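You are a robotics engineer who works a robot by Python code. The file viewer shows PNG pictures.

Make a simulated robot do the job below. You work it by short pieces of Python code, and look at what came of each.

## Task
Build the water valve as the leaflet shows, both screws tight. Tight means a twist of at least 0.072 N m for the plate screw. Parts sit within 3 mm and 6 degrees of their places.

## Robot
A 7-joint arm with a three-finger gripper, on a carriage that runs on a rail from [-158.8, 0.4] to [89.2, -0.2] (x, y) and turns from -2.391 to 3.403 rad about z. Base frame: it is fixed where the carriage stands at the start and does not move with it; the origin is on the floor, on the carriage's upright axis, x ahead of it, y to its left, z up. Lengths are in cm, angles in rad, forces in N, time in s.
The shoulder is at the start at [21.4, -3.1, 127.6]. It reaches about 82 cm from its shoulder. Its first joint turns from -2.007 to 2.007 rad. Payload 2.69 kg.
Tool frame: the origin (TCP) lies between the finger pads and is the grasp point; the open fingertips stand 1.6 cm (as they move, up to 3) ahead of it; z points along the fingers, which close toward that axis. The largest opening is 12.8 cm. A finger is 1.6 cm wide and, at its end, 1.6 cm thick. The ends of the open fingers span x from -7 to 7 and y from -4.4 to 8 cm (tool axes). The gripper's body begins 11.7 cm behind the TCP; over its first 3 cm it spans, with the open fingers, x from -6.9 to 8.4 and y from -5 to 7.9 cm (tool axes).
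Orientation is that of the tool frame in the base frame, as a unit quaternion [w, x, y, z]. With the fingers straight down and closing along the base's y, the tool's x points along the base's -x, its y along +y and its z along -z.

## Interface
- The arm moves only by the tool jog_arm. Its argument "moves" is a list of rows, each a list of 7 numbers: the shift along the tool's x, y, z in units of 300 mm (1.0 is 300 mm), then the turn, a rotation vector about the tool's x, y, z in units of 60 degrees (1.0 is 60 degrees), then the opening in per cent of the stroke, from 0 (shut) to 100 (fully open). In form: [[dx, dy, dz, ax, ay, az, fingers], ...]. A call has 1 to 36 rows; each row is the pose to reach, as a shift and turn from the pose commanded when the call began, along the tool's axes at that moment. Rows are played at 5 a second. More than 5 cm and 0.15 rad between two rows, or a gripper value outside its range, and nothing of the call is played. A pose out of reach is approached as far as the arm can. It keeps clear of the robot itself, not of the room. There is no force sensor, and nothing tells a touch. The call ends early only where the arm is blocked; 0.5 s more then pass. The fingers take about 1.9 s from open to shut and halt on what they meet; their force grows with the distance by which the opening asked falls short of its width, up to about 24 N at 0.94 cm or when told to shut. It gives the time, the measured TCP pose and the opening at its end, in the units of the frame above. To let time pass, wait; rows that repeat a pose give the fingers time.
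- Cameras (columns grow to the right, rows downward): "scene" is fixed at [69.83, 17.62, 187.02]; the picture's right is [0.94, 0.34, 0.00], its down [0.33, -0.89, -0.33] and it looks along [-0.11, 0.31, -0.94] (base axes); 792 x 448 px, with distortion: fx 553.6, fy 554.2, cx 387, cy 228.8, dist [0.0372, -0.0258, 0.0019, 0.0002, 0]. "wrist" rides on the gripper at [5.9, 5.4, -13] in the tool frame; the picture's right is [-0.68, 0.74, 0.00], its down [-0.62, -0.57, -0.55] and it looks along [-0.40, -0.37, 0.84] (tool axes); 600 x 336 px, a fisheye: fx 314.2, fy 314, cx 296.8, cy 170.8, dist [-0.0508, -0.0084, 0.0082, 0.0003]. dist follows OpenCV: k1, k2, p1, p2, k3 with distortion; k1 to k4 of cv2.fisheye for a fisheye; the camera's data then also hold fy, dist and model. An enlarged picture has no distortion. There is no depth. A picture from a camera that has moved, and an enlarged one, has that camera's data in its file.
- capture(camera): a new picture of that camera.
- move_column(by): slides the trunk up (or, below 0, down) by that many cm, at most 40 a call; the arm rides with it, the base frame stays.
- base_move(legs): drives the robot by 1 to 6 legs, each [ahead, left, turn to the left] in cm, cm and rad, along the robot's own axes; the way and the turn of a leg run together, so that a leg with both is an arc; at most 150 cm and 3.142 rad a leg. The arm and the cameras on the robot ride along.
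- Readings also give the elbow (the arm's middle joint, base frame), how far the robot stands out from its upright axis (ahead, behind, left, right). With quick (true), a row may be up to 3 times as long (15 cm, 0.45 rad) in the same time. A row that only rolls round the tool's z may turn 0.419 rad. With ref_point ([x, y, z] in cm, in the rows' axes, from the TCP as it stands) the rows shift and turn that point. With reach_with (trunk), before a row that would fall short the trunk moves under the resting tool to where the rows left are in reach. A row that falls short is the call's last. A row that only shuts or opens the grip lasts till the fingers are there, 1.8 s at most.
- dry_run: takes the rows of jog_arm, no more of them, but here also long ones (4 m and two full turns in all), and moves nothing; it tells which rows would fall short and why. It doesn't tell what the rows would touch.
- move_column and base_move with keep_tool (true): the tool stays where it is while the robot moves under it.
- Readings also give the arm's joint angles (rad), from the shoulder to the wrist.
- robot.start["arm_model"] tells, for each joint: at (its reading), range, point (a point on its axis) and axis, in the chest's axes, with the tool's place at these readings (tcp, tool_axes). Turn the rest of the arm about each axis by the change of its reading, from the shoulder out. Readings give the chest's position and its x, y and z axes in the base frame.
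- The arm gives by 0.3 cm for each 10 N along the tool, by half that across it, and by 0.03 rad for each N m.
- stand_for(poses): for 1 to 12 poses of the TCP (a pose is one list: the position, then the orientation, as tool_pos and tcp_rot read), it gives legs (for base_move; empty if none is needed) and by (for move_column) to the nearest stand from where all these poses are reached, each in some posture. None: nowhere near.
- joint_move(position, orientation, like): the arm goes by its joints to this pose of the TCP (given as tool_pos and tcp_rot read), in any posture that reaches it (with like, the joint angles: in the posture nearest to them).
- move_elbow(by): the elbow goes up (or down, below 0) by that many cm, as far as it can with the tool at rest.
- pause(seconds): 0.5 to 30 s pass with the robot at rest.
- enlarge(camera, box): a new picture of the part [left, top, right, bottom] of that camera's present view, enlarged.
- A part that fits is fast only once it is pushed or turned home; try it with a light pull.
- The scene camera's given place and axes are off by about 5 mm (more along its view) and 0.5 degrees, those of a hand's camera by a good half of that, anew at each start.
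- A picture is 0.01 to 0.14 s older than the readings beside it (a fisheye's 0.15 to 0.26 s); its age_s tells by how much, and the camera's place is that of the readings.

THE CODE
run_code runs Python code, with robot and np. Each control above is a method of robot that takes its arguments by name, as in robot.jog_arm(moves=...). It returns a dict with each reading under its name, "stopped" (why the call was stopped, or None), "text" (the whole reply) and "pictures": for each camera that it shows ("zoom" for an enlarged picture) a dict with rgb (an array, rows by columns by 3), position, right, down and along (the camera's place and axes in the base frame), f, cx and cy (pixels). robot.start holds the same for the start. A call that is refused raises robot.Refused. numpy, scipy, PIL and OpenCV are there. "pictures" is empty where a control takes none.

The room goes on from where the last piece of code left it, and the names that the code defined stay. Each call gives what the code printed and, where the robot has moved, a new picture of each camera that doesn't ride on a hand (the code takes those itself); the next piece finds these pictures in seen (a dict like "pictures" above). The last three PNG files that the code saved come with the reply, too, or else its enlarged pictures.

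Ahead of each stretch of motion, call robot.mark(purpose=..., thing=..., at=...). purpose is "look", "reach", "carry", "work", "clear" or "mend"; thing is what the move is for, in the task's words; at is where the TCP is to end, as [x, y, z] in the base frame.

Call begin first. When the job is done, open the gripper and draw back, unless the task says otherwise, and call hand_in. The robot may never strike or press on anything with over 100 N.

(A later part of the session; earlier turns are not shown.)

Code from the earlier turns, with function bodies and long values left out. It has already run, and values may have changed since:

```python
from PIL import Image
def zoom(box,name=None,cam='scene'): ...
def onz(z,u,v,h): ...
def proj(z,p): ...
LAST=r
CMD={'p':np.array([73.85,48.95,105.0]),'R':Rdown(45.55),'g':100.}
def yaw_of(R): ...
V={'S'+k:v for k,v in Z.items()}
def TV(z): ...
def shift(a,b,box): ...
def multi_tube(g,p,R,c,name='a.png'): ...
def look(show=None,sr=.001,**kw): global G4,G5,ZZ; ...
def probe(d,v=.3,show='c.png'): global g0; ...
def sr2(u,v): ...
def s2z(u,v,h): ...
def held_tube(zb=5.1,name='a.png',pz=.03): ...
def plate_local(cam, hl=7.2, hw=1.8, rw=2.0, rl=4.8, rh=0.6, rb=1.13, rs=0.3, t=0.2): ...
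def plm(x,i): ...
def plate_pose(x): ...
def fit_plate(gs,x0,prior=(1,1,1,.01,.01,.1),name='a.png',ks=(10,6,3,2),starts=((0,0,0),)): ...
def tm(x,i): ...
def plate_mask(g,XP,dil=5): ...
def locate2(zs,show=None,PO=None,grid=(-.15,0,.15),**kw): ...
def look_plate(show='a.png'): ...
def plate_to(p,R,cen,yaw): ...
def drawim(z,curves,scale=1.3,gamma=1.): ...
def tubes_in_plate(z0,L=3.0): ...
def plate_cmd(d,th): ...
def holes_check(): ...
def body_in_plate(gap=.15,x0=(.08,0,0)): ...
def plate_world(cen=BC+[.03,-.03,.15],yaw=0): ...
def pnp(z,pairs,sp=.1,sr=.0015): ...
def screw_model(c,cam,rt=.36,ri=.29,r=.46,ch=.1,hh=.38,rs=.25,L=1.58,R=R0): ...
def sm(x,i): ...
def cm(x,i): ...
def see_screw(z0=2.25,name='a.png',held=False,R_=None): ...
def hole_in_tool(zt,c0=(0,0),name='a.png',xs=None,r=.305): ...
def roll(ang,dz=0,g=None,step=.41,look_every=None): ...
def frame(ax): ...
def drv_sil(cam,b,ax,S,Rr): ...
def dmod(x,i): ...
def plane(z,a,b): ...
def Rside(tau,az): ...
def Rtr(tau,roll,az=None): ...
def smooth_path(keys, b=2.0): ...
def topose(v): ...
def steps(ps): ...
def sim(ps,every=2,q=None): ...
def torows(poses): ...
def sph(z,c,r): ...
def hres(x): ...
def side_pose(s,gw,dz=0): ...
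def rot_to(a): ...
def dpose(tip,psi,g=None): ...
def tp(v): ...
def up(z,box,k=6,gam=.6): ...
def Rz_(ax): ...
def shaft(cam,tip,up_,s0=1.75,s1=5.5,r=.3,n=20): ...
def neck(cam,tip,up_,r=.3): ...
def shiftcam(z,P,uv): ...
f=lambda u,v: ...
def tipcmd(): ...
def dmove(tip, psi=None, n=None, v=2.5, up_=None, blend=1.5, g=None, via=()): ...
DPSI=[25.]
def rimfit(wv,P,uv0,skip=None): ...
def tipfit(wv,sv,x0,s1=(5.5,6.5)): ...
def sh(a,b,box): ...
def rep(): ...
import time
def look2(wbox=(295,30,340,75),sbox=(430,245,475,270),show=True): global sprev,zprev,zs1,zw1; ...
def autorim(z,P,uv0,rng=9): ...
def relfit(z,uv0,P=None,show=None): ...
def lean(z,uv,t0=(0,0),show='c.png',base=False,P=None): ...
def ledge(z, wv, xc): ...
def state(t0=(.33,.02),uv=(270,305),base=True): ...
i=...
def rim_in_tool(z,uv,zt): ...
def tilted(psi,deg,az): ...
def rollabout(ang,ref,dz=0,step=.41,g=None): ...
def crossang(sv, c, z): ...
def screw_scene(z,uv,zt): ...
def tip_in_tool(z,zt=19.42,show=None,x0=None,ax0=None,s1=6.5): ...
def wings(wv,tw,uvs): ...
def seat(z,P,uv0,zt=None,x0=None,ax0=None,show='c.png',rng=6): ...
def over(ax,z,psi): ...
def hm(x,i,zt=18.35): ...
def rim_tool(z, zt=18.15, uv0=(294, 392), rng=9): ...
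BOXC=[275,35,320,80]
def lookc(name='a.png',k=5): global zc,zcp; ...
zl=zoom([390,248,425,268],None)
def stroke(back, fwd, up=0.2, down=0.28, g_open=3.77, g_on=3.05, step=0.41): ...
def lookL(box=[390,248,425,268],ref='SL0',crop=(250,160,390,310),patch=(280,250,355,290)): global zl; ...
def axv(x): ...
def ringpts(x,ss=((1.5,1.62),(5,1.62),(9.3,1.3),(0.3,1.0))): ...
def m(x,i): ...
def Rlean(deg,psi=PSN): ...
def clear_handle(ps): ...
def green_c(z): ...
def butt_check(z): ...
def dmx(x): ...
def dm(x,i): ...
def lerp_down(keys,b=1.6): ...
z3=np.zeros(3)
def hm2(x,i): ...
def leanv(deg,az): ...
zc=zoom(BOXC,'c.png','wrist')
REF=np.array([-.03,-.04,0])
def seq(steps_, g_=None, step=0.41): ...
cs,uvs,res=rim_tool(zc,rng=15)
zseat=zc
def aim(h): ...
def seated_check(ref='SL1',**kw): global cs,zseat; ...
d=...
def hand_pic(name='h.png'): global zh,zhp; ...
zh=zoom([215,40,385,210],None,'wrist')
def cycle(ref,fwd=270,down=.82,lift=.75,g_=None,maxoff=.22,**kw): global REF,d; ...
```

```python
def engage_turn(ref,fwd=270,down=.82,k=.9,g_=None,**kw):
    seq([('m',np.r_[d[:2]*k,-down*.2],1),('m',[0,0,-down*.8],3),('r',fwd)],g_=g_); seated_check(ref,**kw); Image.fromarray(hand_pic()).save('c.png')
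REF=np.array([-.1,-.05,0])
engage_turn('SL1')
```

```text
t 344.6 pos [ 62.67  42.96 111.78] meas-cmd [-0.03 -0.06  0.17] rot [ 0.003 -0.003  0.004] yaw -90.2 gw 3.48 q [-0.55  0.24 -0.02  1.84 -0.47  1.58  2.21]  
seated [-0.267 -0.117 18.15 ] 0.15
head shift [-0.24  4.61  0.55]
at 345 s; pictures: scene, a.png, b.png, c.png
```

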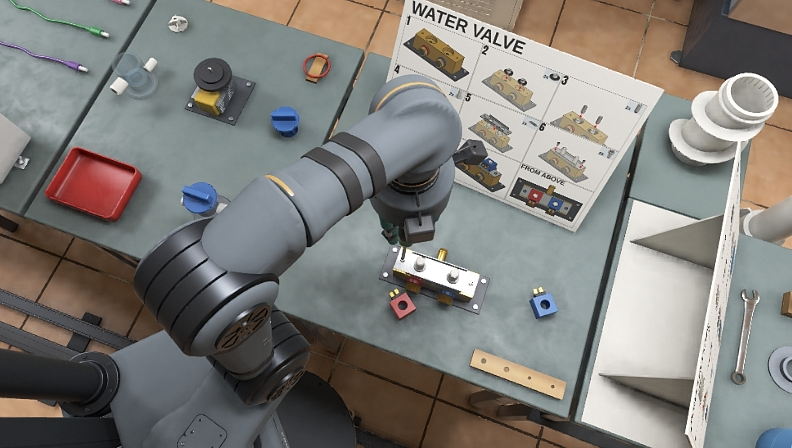

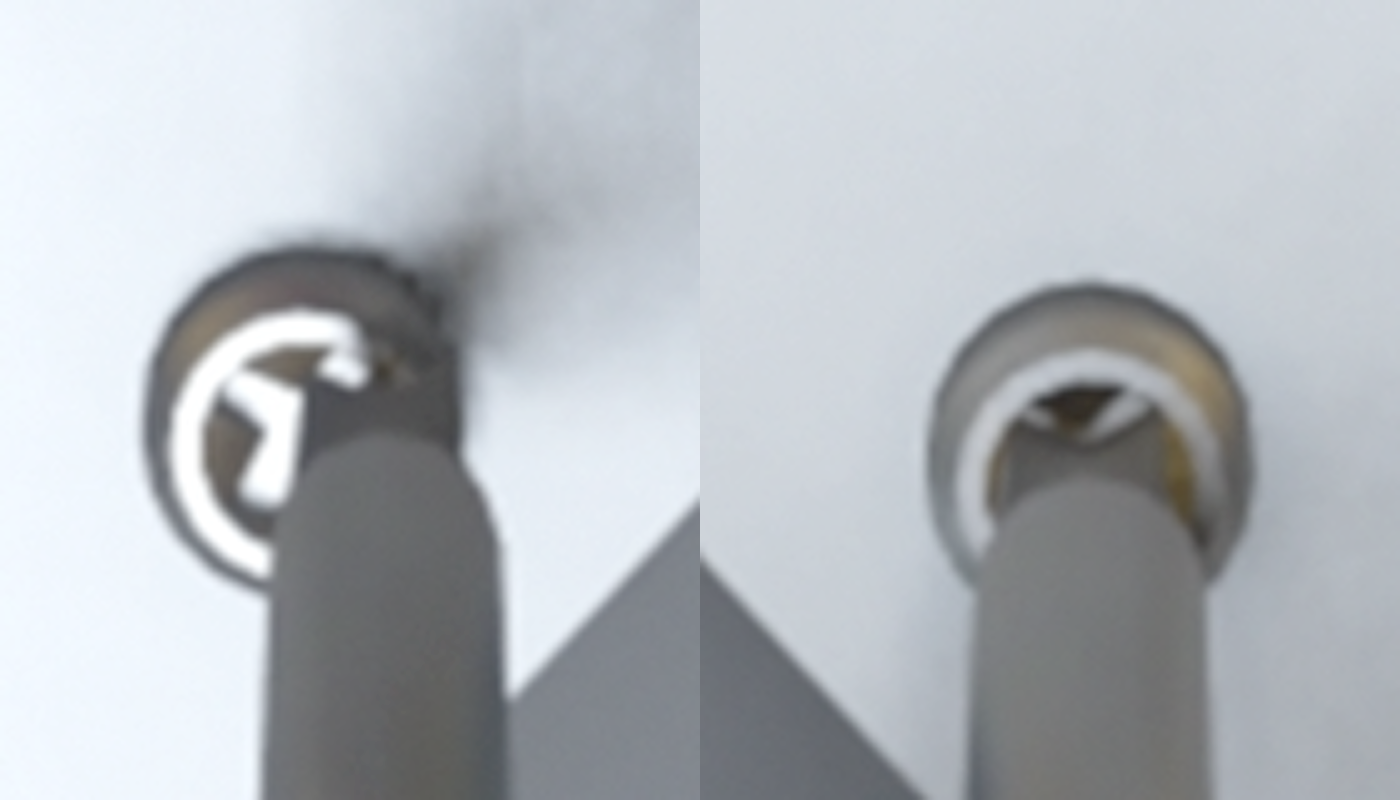

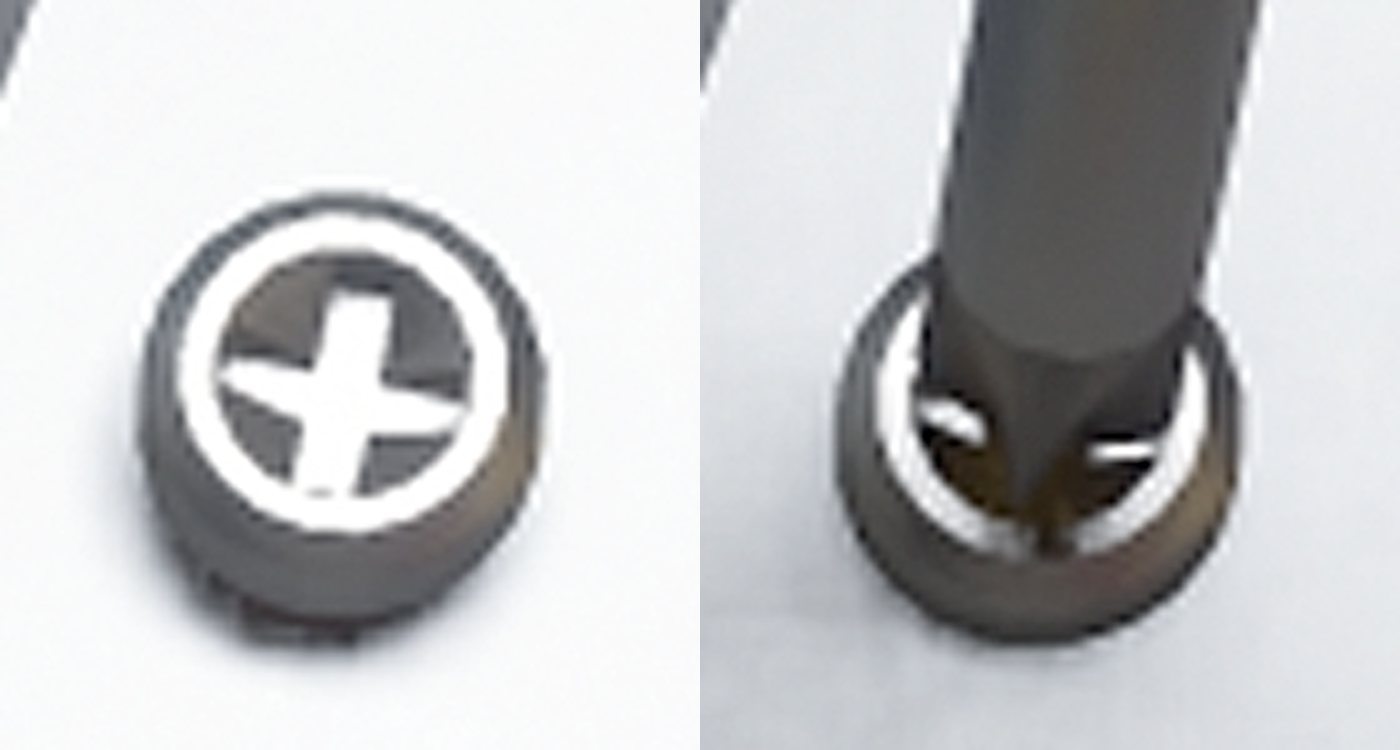

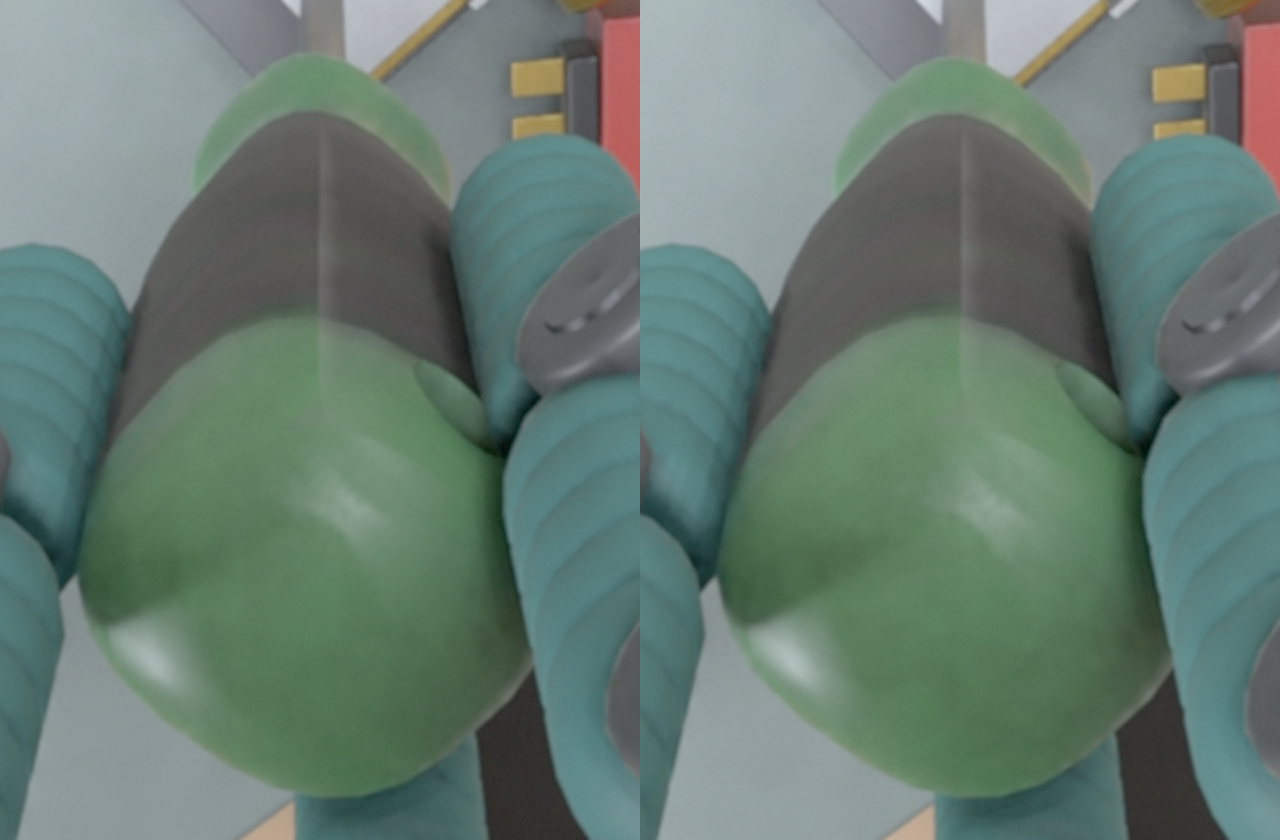

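```python
def back(lift=.75,ang=270):
    global REF,d
    REF=np.r_[cs[:2],0]
    seq([('m',[0,0,lift],2),('r',-ang)]); lookc('d.png'); d,res=aim(lift-.22); return res
res=back()
if res<.3 and np.linalg.norm(d)<.35: engage_turn('SL1',down=.85)
```

```text
t 347.9 pos [ 62.81  42.64 112.26] meas-cmd [-0.03  0.   -0.1 ] rot [-0.    -0.002 -0.005] yaw 179.3 gw 3.48 q [ 0.11 -0.76  0.06  1.72 -0.49  1.63 -2.16]  
aim [-0.102  0.078  0.   ] res 0.16 neck shift [1.11 0.19 0.63]
t 351.5 pos [ 62.44  43.23 111.49] meas-cmd [-0.17  0.14 -0.02] rot [-0.001  0.001  0.001] yaw -90.3 gw 3.22 q [-0.52  0.19 -0.02  1.84 -0.46  1.57  2.23]  
seated [-0.198  0.051 18.15 ] 0.36
head shift [-0.16  4.82  0.52]
at 352 s; pictures: scene, a.png, b.png, c.png
```

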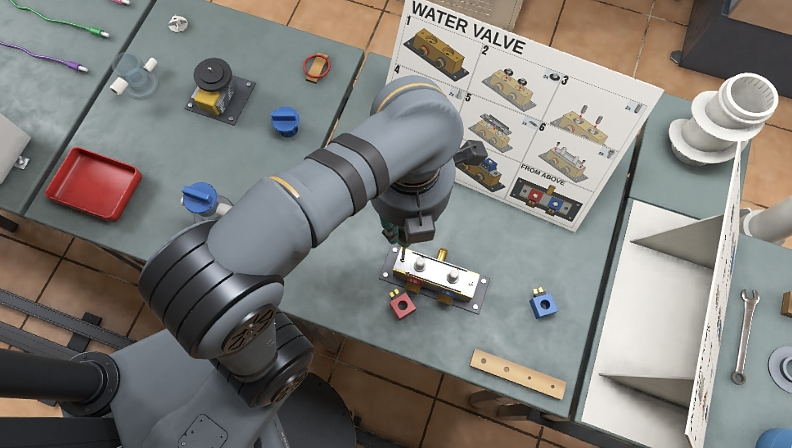

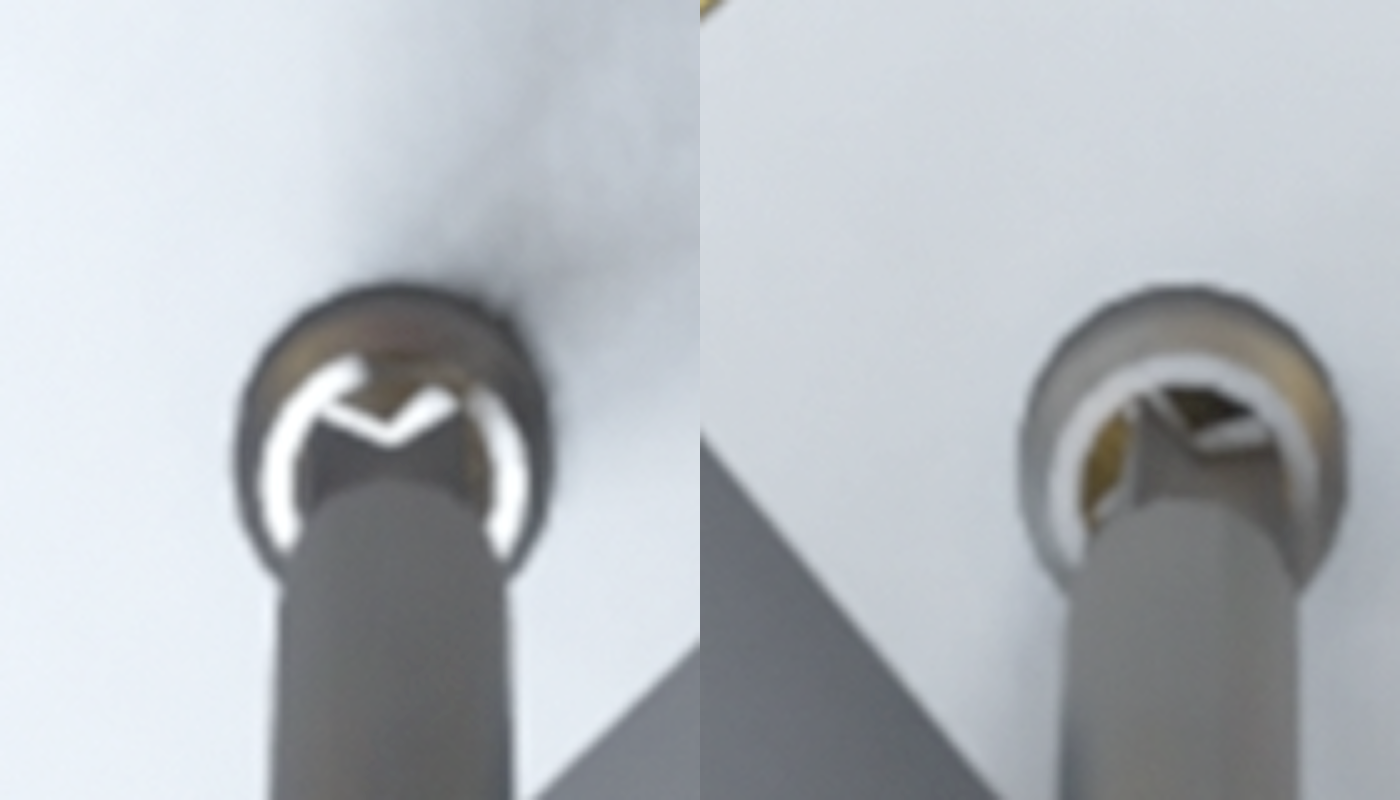

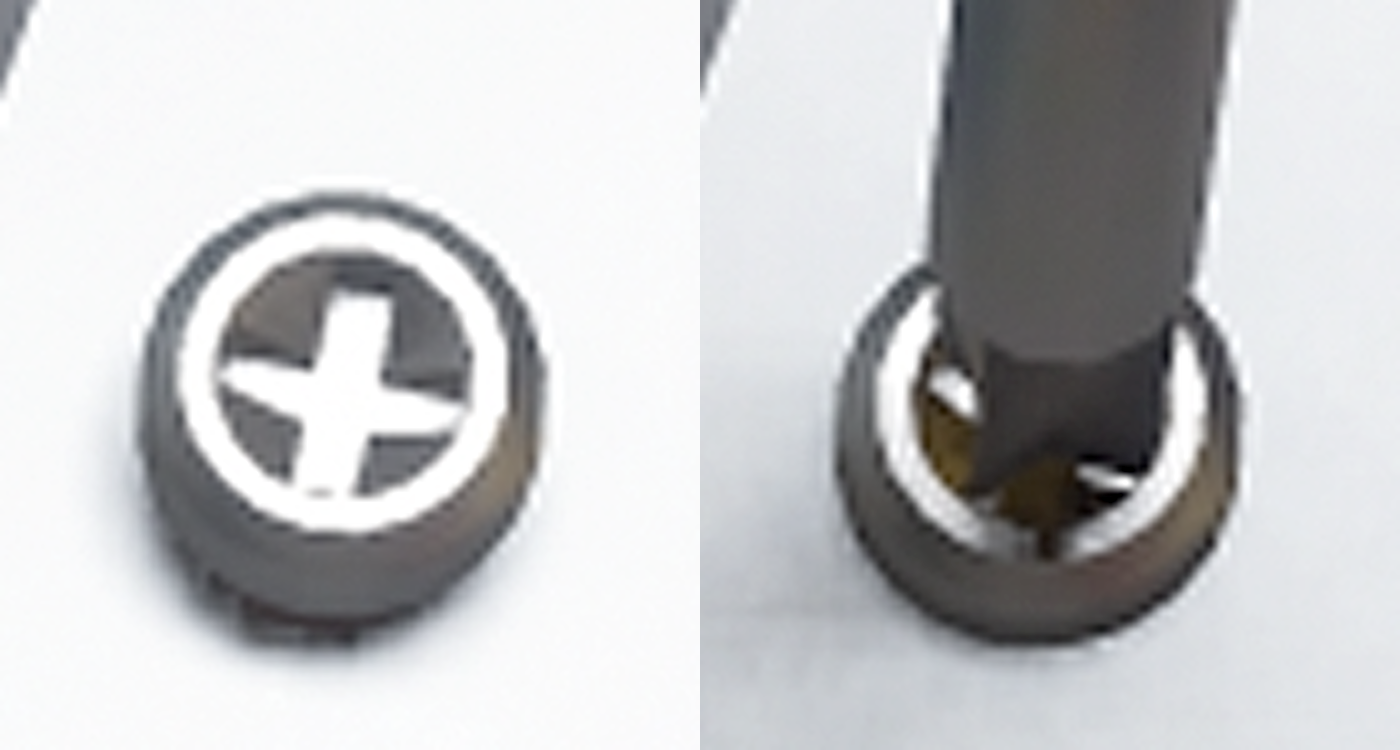

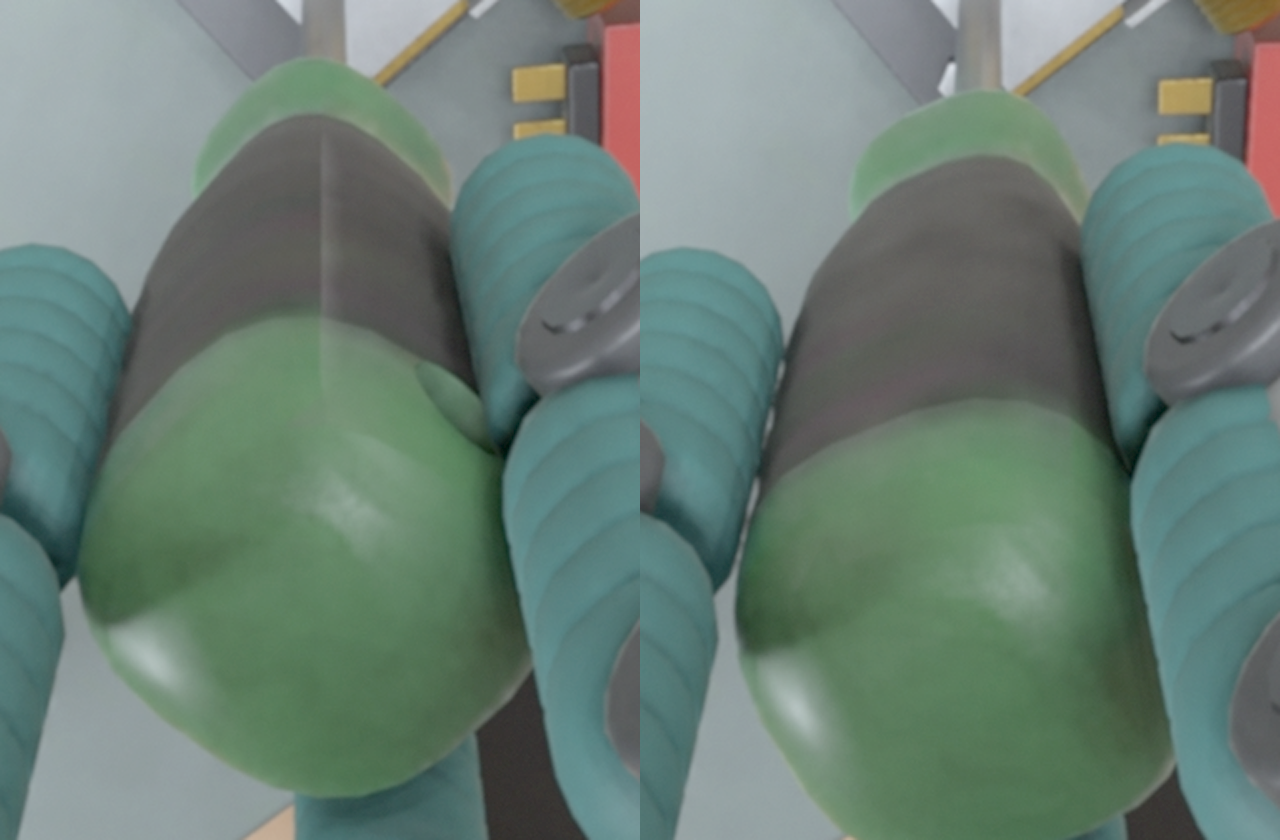

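```python
cs,uvs,res=rim_tool(zc,17.95,(322,408),rng=9); print(cs,uvs,res); REF=np.r_[cs[:2],0]
def pair(a,b,uv,k=8,h=45,gam=.7):
    u,v=int(uv[0]),int(uv[1]); return np.hstack([up(a,(u-h,v-h,u+h,v+h),k,gam),up(b,(u-h,v-h,u+h,v+h),k,gam)])
zl0=zl; z0=LAST['tool_pos'][2]
seq([('m',[0,0,0],1),('m',[0,0,-.33],2)],g_=2.75); time.sleep(.6)
zc0=zoom(BOXC,None,'wrist'); zh=zoom([215,40,385,210],None,'wrist'); print('hand sank',z0-LAST['tool_pos'][2],'tip moved in view',sh(zc,zc0,(295,385,350,425)))
seq([('r',24,.07)]); time.sleep(.6)
zc=zoom(BOXC,None,'wrist'); zl=zoom([390,248,425,268],None)
Image.fromarray(np.vstack([pair(zc0,zc,uvs),pair(zl0,zl,(319,236))])).save('a.png'); Image.fromarray(hand_pic()).save('c.png')
```

```text
[-0.406  0.098 17.95 ] [321.389 407.98 ] 0.12331416084176597
t 352.6 pos [ 62.51  43.13 111.51] meas-cmd [-0.1   0.04  0.33] rot [ 0.007 -0.001  0.007] yaw -90.0 gw 3.22 q [-0.52  0.19 -0.02  1.85 -0.46  1.56  2.24]  
hand sank -0.020000000000010232 tip moved in view [-2.05  3.91  0.98]
t 354.3 pos [ 62.81  43.17 111.41] meas-cmd [0.03 0.07 0.23] rot [ 0.    -0.004  0.014] yaw -113.6 gw 3.19 q [-0.58  0.3  -0.01  1.84 -0.46  1.56  2.61]
at 354 s; pictures: scene, a.png, c.png
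```

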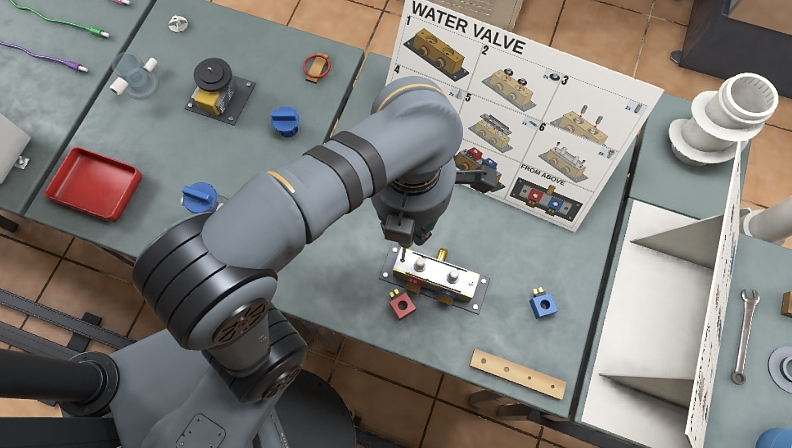

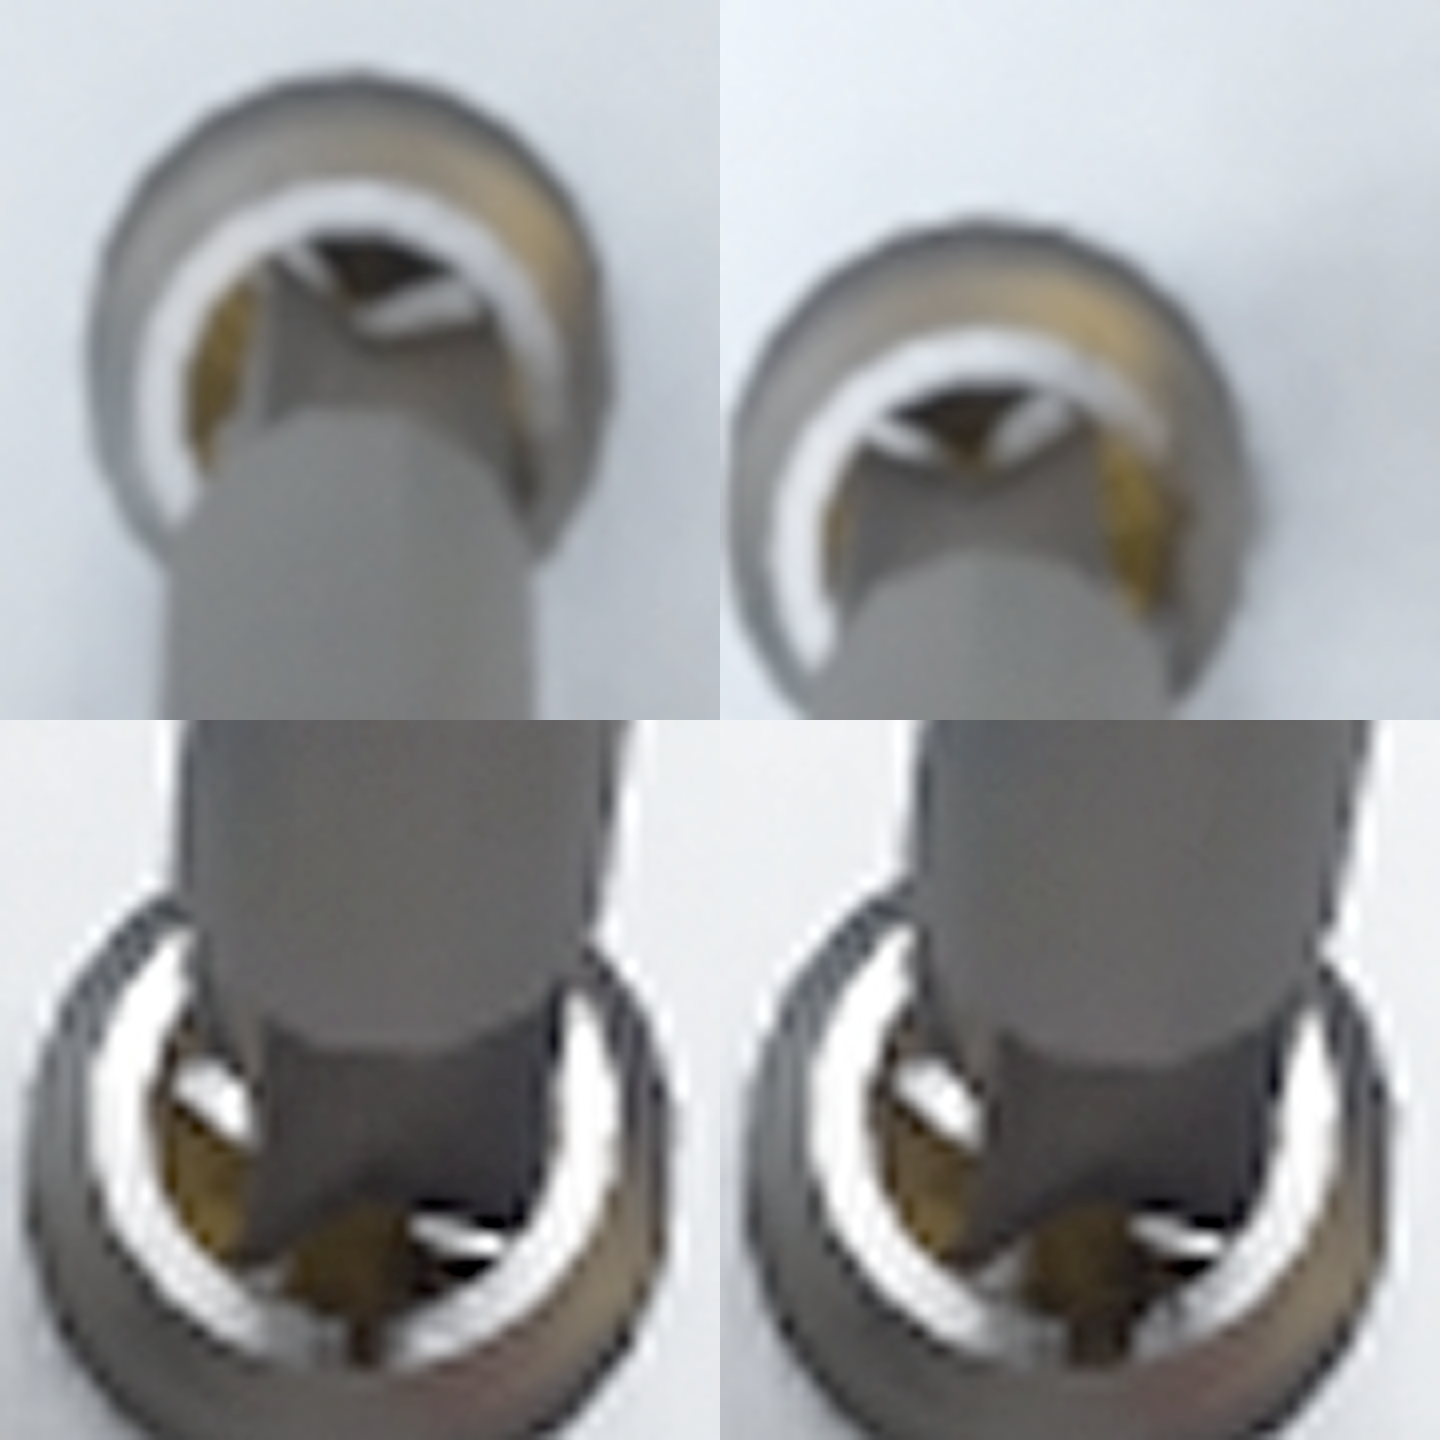

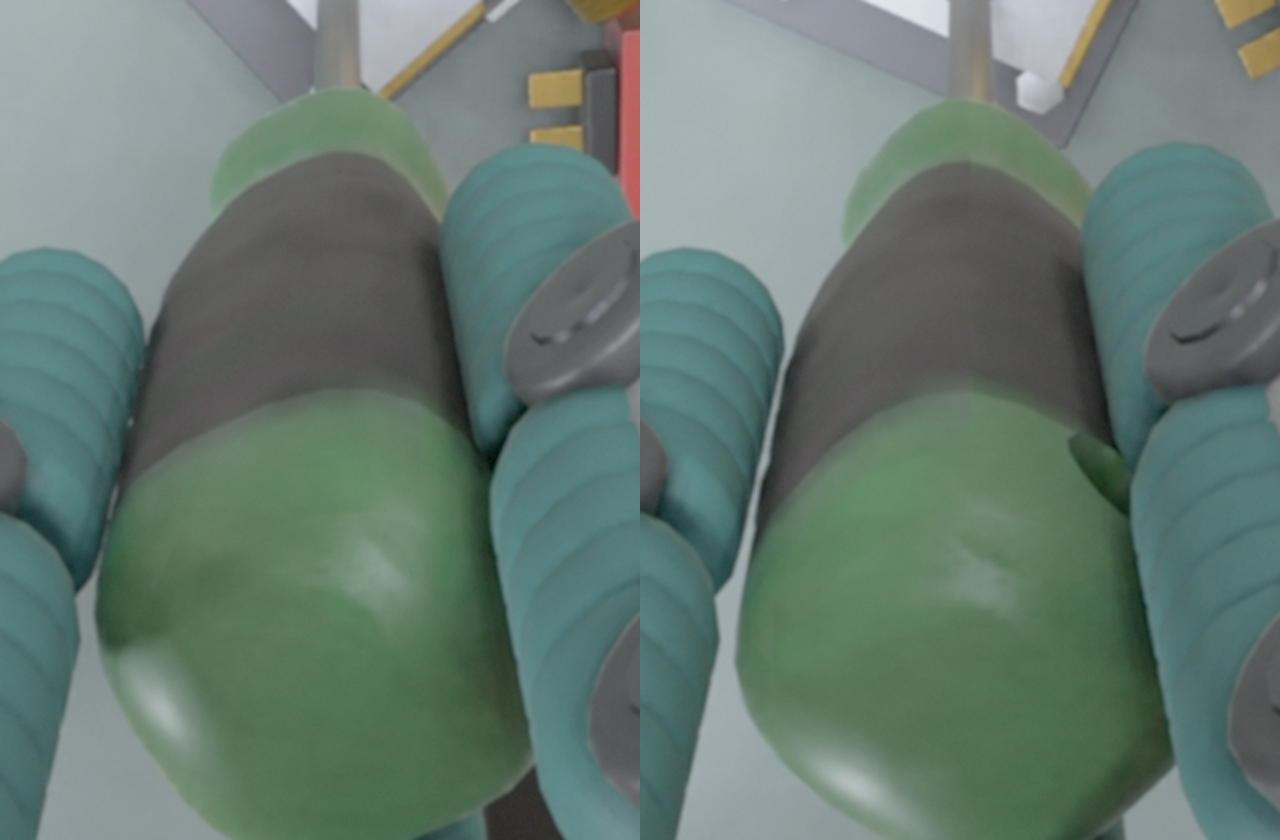

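```python
cs,uvs,res=rim_tool(zc,17.8,(309,427),rng=9); print(cs,uvs,res); zseat=zc
TT=np.r_[cs[:2],18.0]; Rd=np.eye(3); DPSI[0]=yaw_of(CMD['R']); t=tipcmd(); print(t,DPSI)
TR=np.array([t[0]+12.40,t[1],t[2]+.23+.42]); TR[:2]=.5*TR[:2]+.5*np.array([74.98,42.85]); print(TR)
g=CMD['g']; ps_=DPSI[0]
robot.mark(purpose='carry',thing='screwdriver (to the right screw)',at=[float(a) for a in TR+[0,0,18.8]])
dmove(TR+[0,0,.8],177.7,n=5,blend=1.5,via=[(1,np.r_[t+[0,0,.25],ps_+1.5,z3,g]),(2,np.r_[t+[0,0,1.2],ps_+3,z3,g]),(4,np.r_[t+[.3,0,4.3],ps_+36,z3,g]),(26,np.r_[TR+[-.2,0,3.7],177.7-40,z3,g])])
lookc('a.png'); V['SR1']=zoom([452,272,487,292],'b.png')
```

```text
[-0.482 -0.199 17.8  ] [309.002 430.244] 0.13631217641603569
[62.4   42.738 93.18 ] [np.float64(-114.39999999999999)]
[74.89  42.794 93.83 ]
t 361.8 pos [ 75.03  42.51 114.56] meas-cmd [-0.06  0.12  0.07] rot [-0.001  0.002  0.002] yaw 152.2 gw 3.19 q [ 0.25 -0.57  0.23  1.4  -0.58  1.83 -2.11]  
t 362.9 pos [ 75.4   42.64 112.64] meas-cmd [0.04 0.06 0.01] rot [-0.002  0.     0.002] yaw 177.8 gw 3.19 q [ 0.3  -0.64  0.26  1.44 -0.54  1.74 -2.5 ]
at 363 s; pictures: scene, a.png, b.png
```

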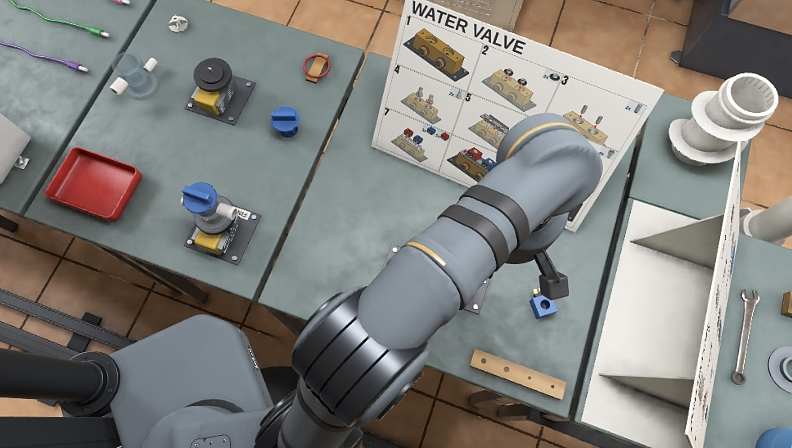

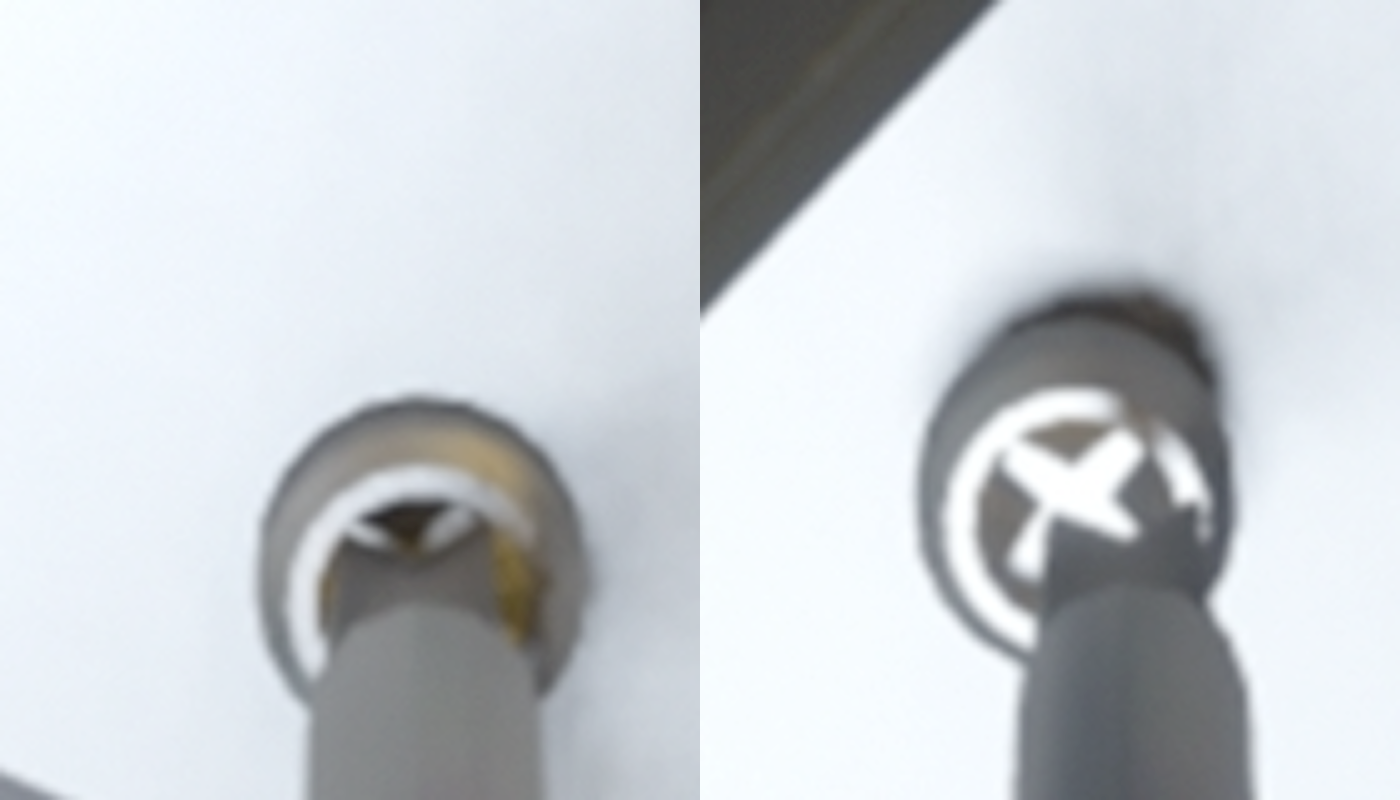

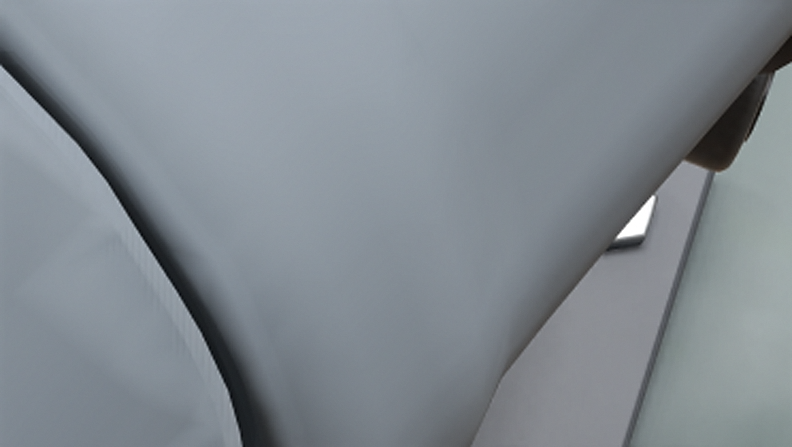

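```python
ZT=17.8; cs=onz(TV(zc),311,426,ZT); print(cs)
def aim(h,rng=15):
    uv0=proj(TV(zc),np.array([[cs[0],cs[1],ZT+h]]))[0]
    c,uv,res=rim_tool(zc,ZT+h,uv0,rng=rng); d=CMD['R']@np.r_[c[:2]-cs[:2],0]
    print('aim',d.round(3),uv.round(1),'res',round(res,2)); return d,res
def lookc(name='a.png',k=5):
    global zc,zcp
    zcp=zc; time.sleep(.6); zc=zoom(BOXC,None,'wrist')
    Image.fromarray(np.hstack([up(zcp,(240,340,380,500),k,.7),up(zc,(240,340,380,500),k,.7)])).save(name)
def seated_check(ref='SR0',**kw):
    global cs,zseat
    lookc(); cs_,uvs,res=rim_tool(zc,ZT,proj(TV(zc),cs[None])[0],rng=18); print('seated',cs_.round(3),uvs.round(1),round(res,2)); zseat=zc
    lookL([452,272,487,292],ref,(350,160,490,310),(380,252,460,292))
    if res<.3: cs=cs_
    return res
d,res=aim(.8); REF=np.r_[cs[:2],0]
robot.mark(purpose='work',thing='right screw (tighten)',at=[75.3,42.7,111.5])
if res<.3 and np.linalg.norm(d)<.35: engage_turn('SR0',down=1.05)
```

```text
[-0.459 -0.141 17.8  ]
aim [0.064 0.146 0.   ] [299.8 414.3] res 0.15
t 366.6 pos [ 75.17  43.43 111.72] meas-cmd [0.04 0.11 0.14] rot [-0.001 -0.004 -0.005] yaw -92.6 gw 3.19 q [-0.25  0.14  0.19  1.57 -0.5   1.65  2.03]  
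seated [-0.565 -0.147 17.8  ] [316.  432.1] 0.15
head shift [0.05 0.94 0.73]
at 367 s; pictures: scene, a.png, b.png, c.png
```

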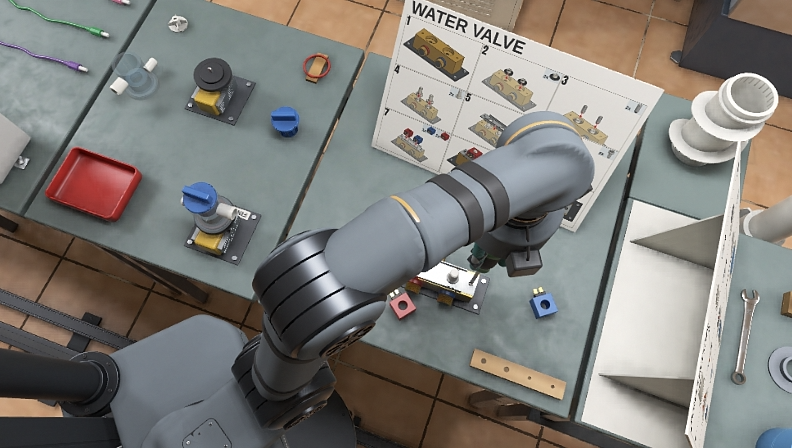

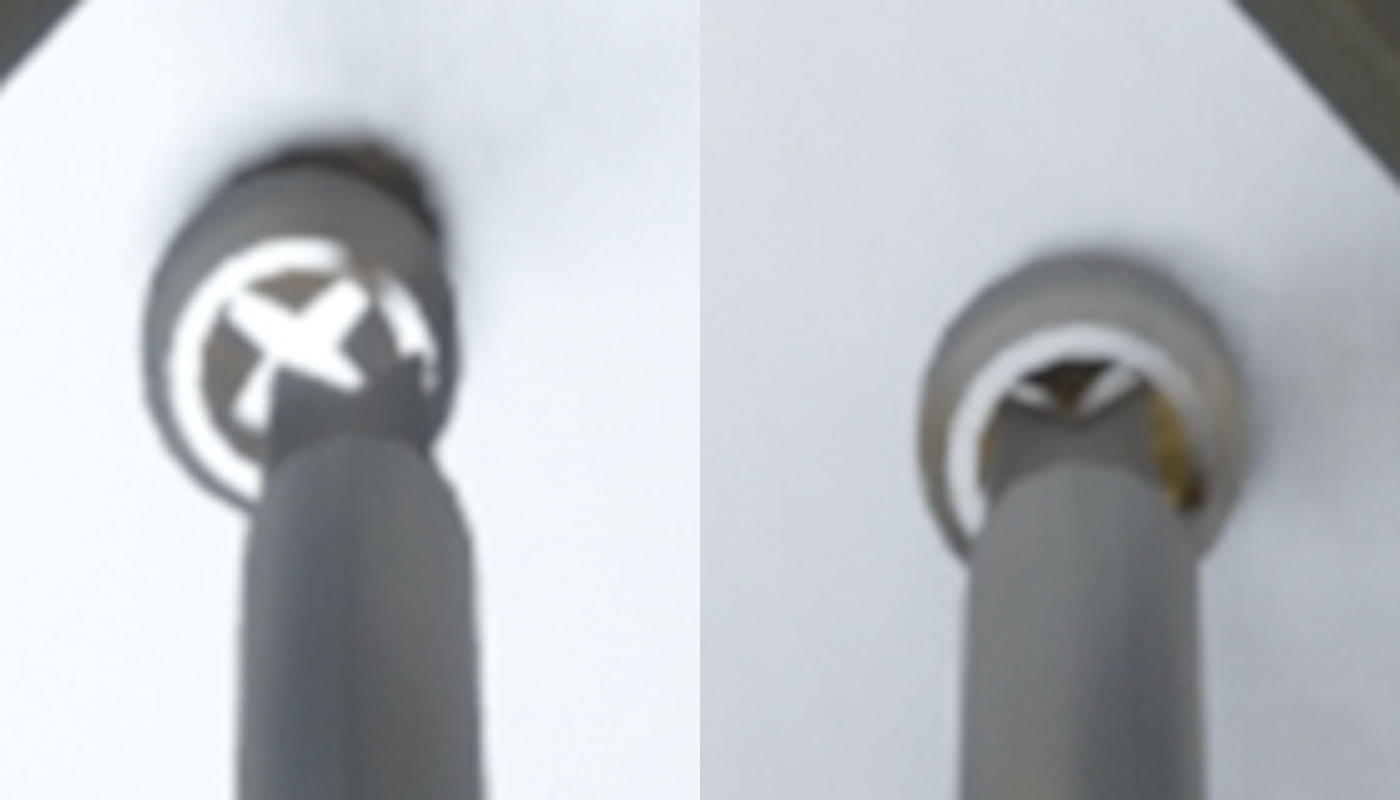

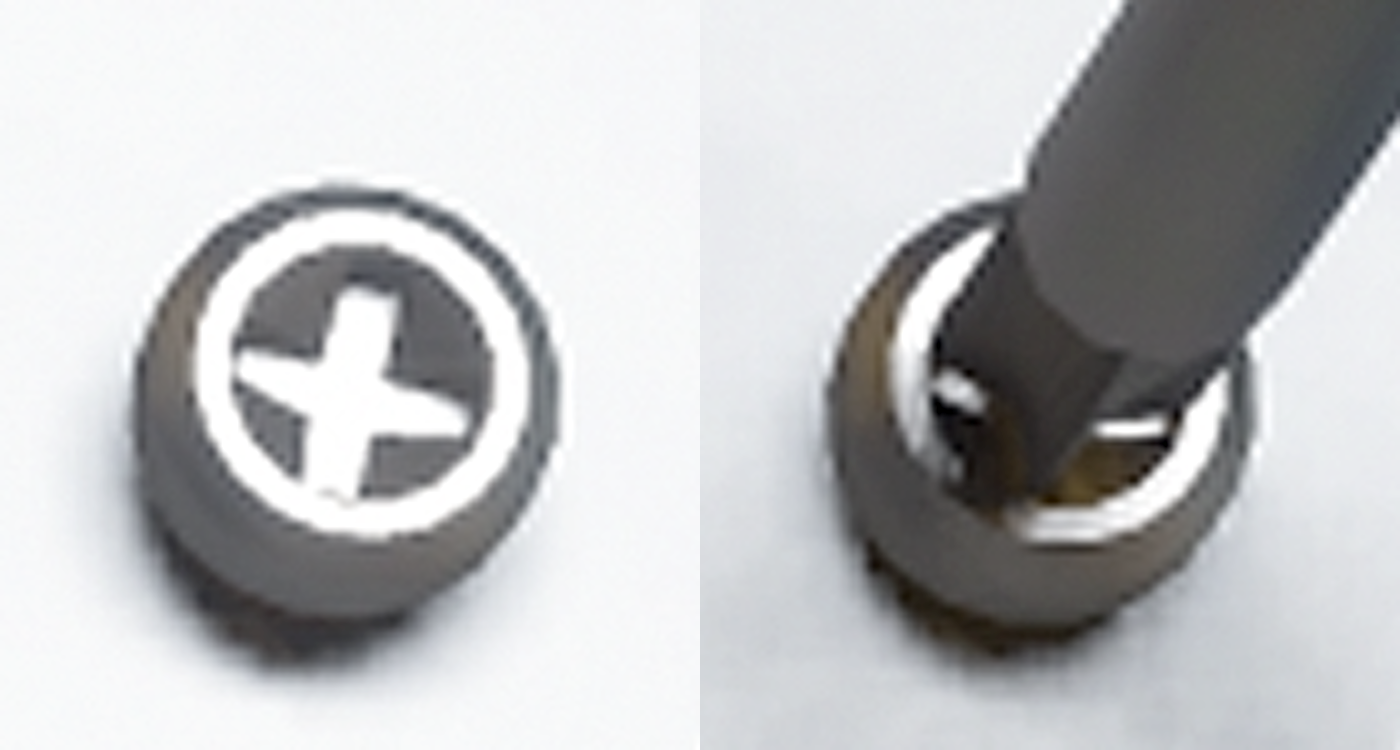

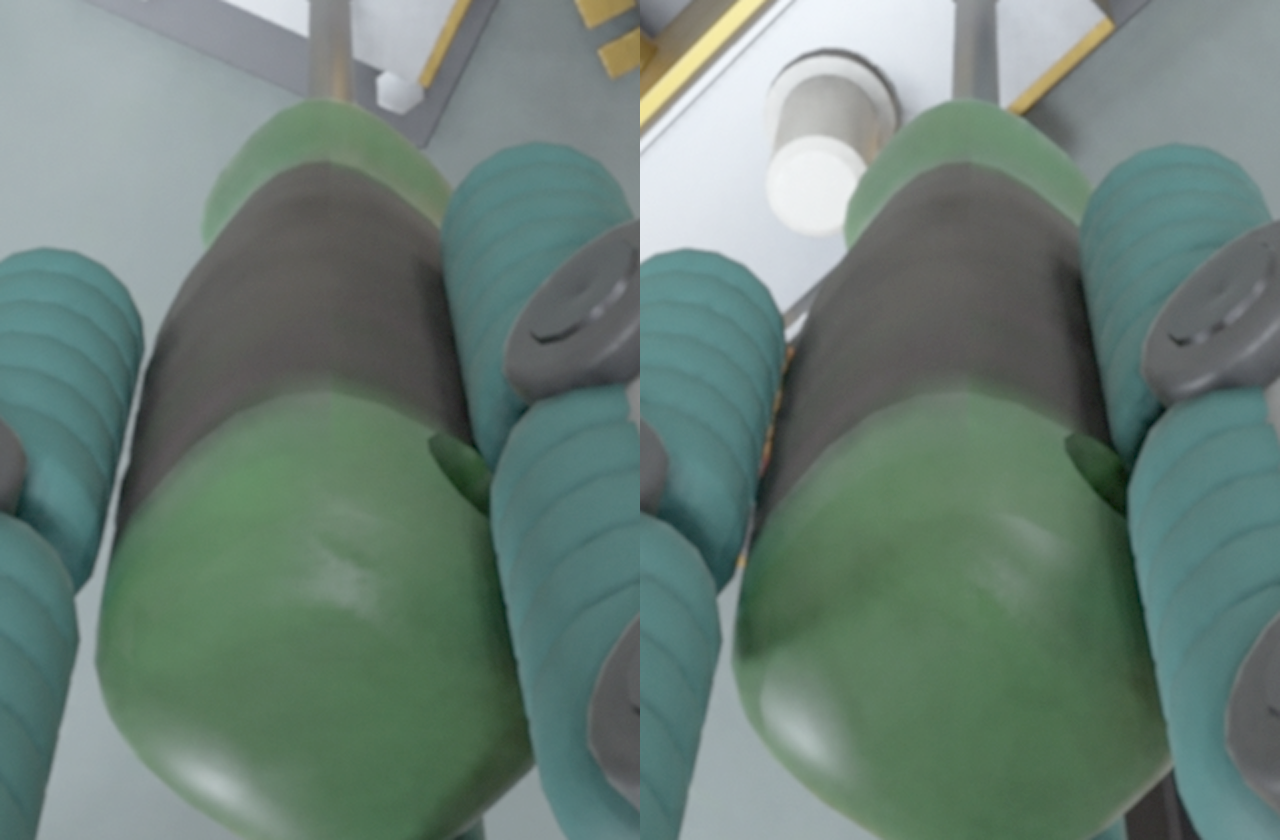

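```python
zfree=zcp
def back(lift=.75,ang=270):
    global REF,d,cs
    REF=np.r_[cs[:2],0]
    seq([('m',[0,0,lift],2),('r',-ang)]); lookc('d.png')
    s=sh(zfree,zc,(299,419,324,450)); print('tip in view',s)
    if s is not None and s[2]>.8: cs=onz(TV(zc),311+s[0],426+s[1],ZT)
    d,res=aim(lift-.2,rng=18); REF=np.r_[cs[:2],0]; return res
for i in range(4):
    res=back()
    if res>.3 or np.linalg.norm(d)>.35: print('stop: aim'); break
    engage_turn('SR0',down=.82)
    if not(.03<LAST['tool_pos'][2]-CMD['p'][2]<.36) or abs(LAST['gripper_width']-3.19)>.1: print('stop: seat'); break
print('strokes',i+1)
```

```text
Traceback (most recent call last):
  File "code202", line 11, in <module>
    res=back()
  File "code202", line 6, in back
    seq([('m',[0,0,lift],2),('r',-ang)]); lookc('d.png')
    ~~~^^^^^^^^^^^^^^^^^^^^^^^^^^^^^^^^^
  File "code192", line 14, in seq
    r=robot.jog_arm(moves=[[float(v) for v in row] for row in rows],ref_point=[float(v) for v in REF])
Refused: row 3 steps farther than a row can; nothing moved
at 367 s; pictures: scene
```

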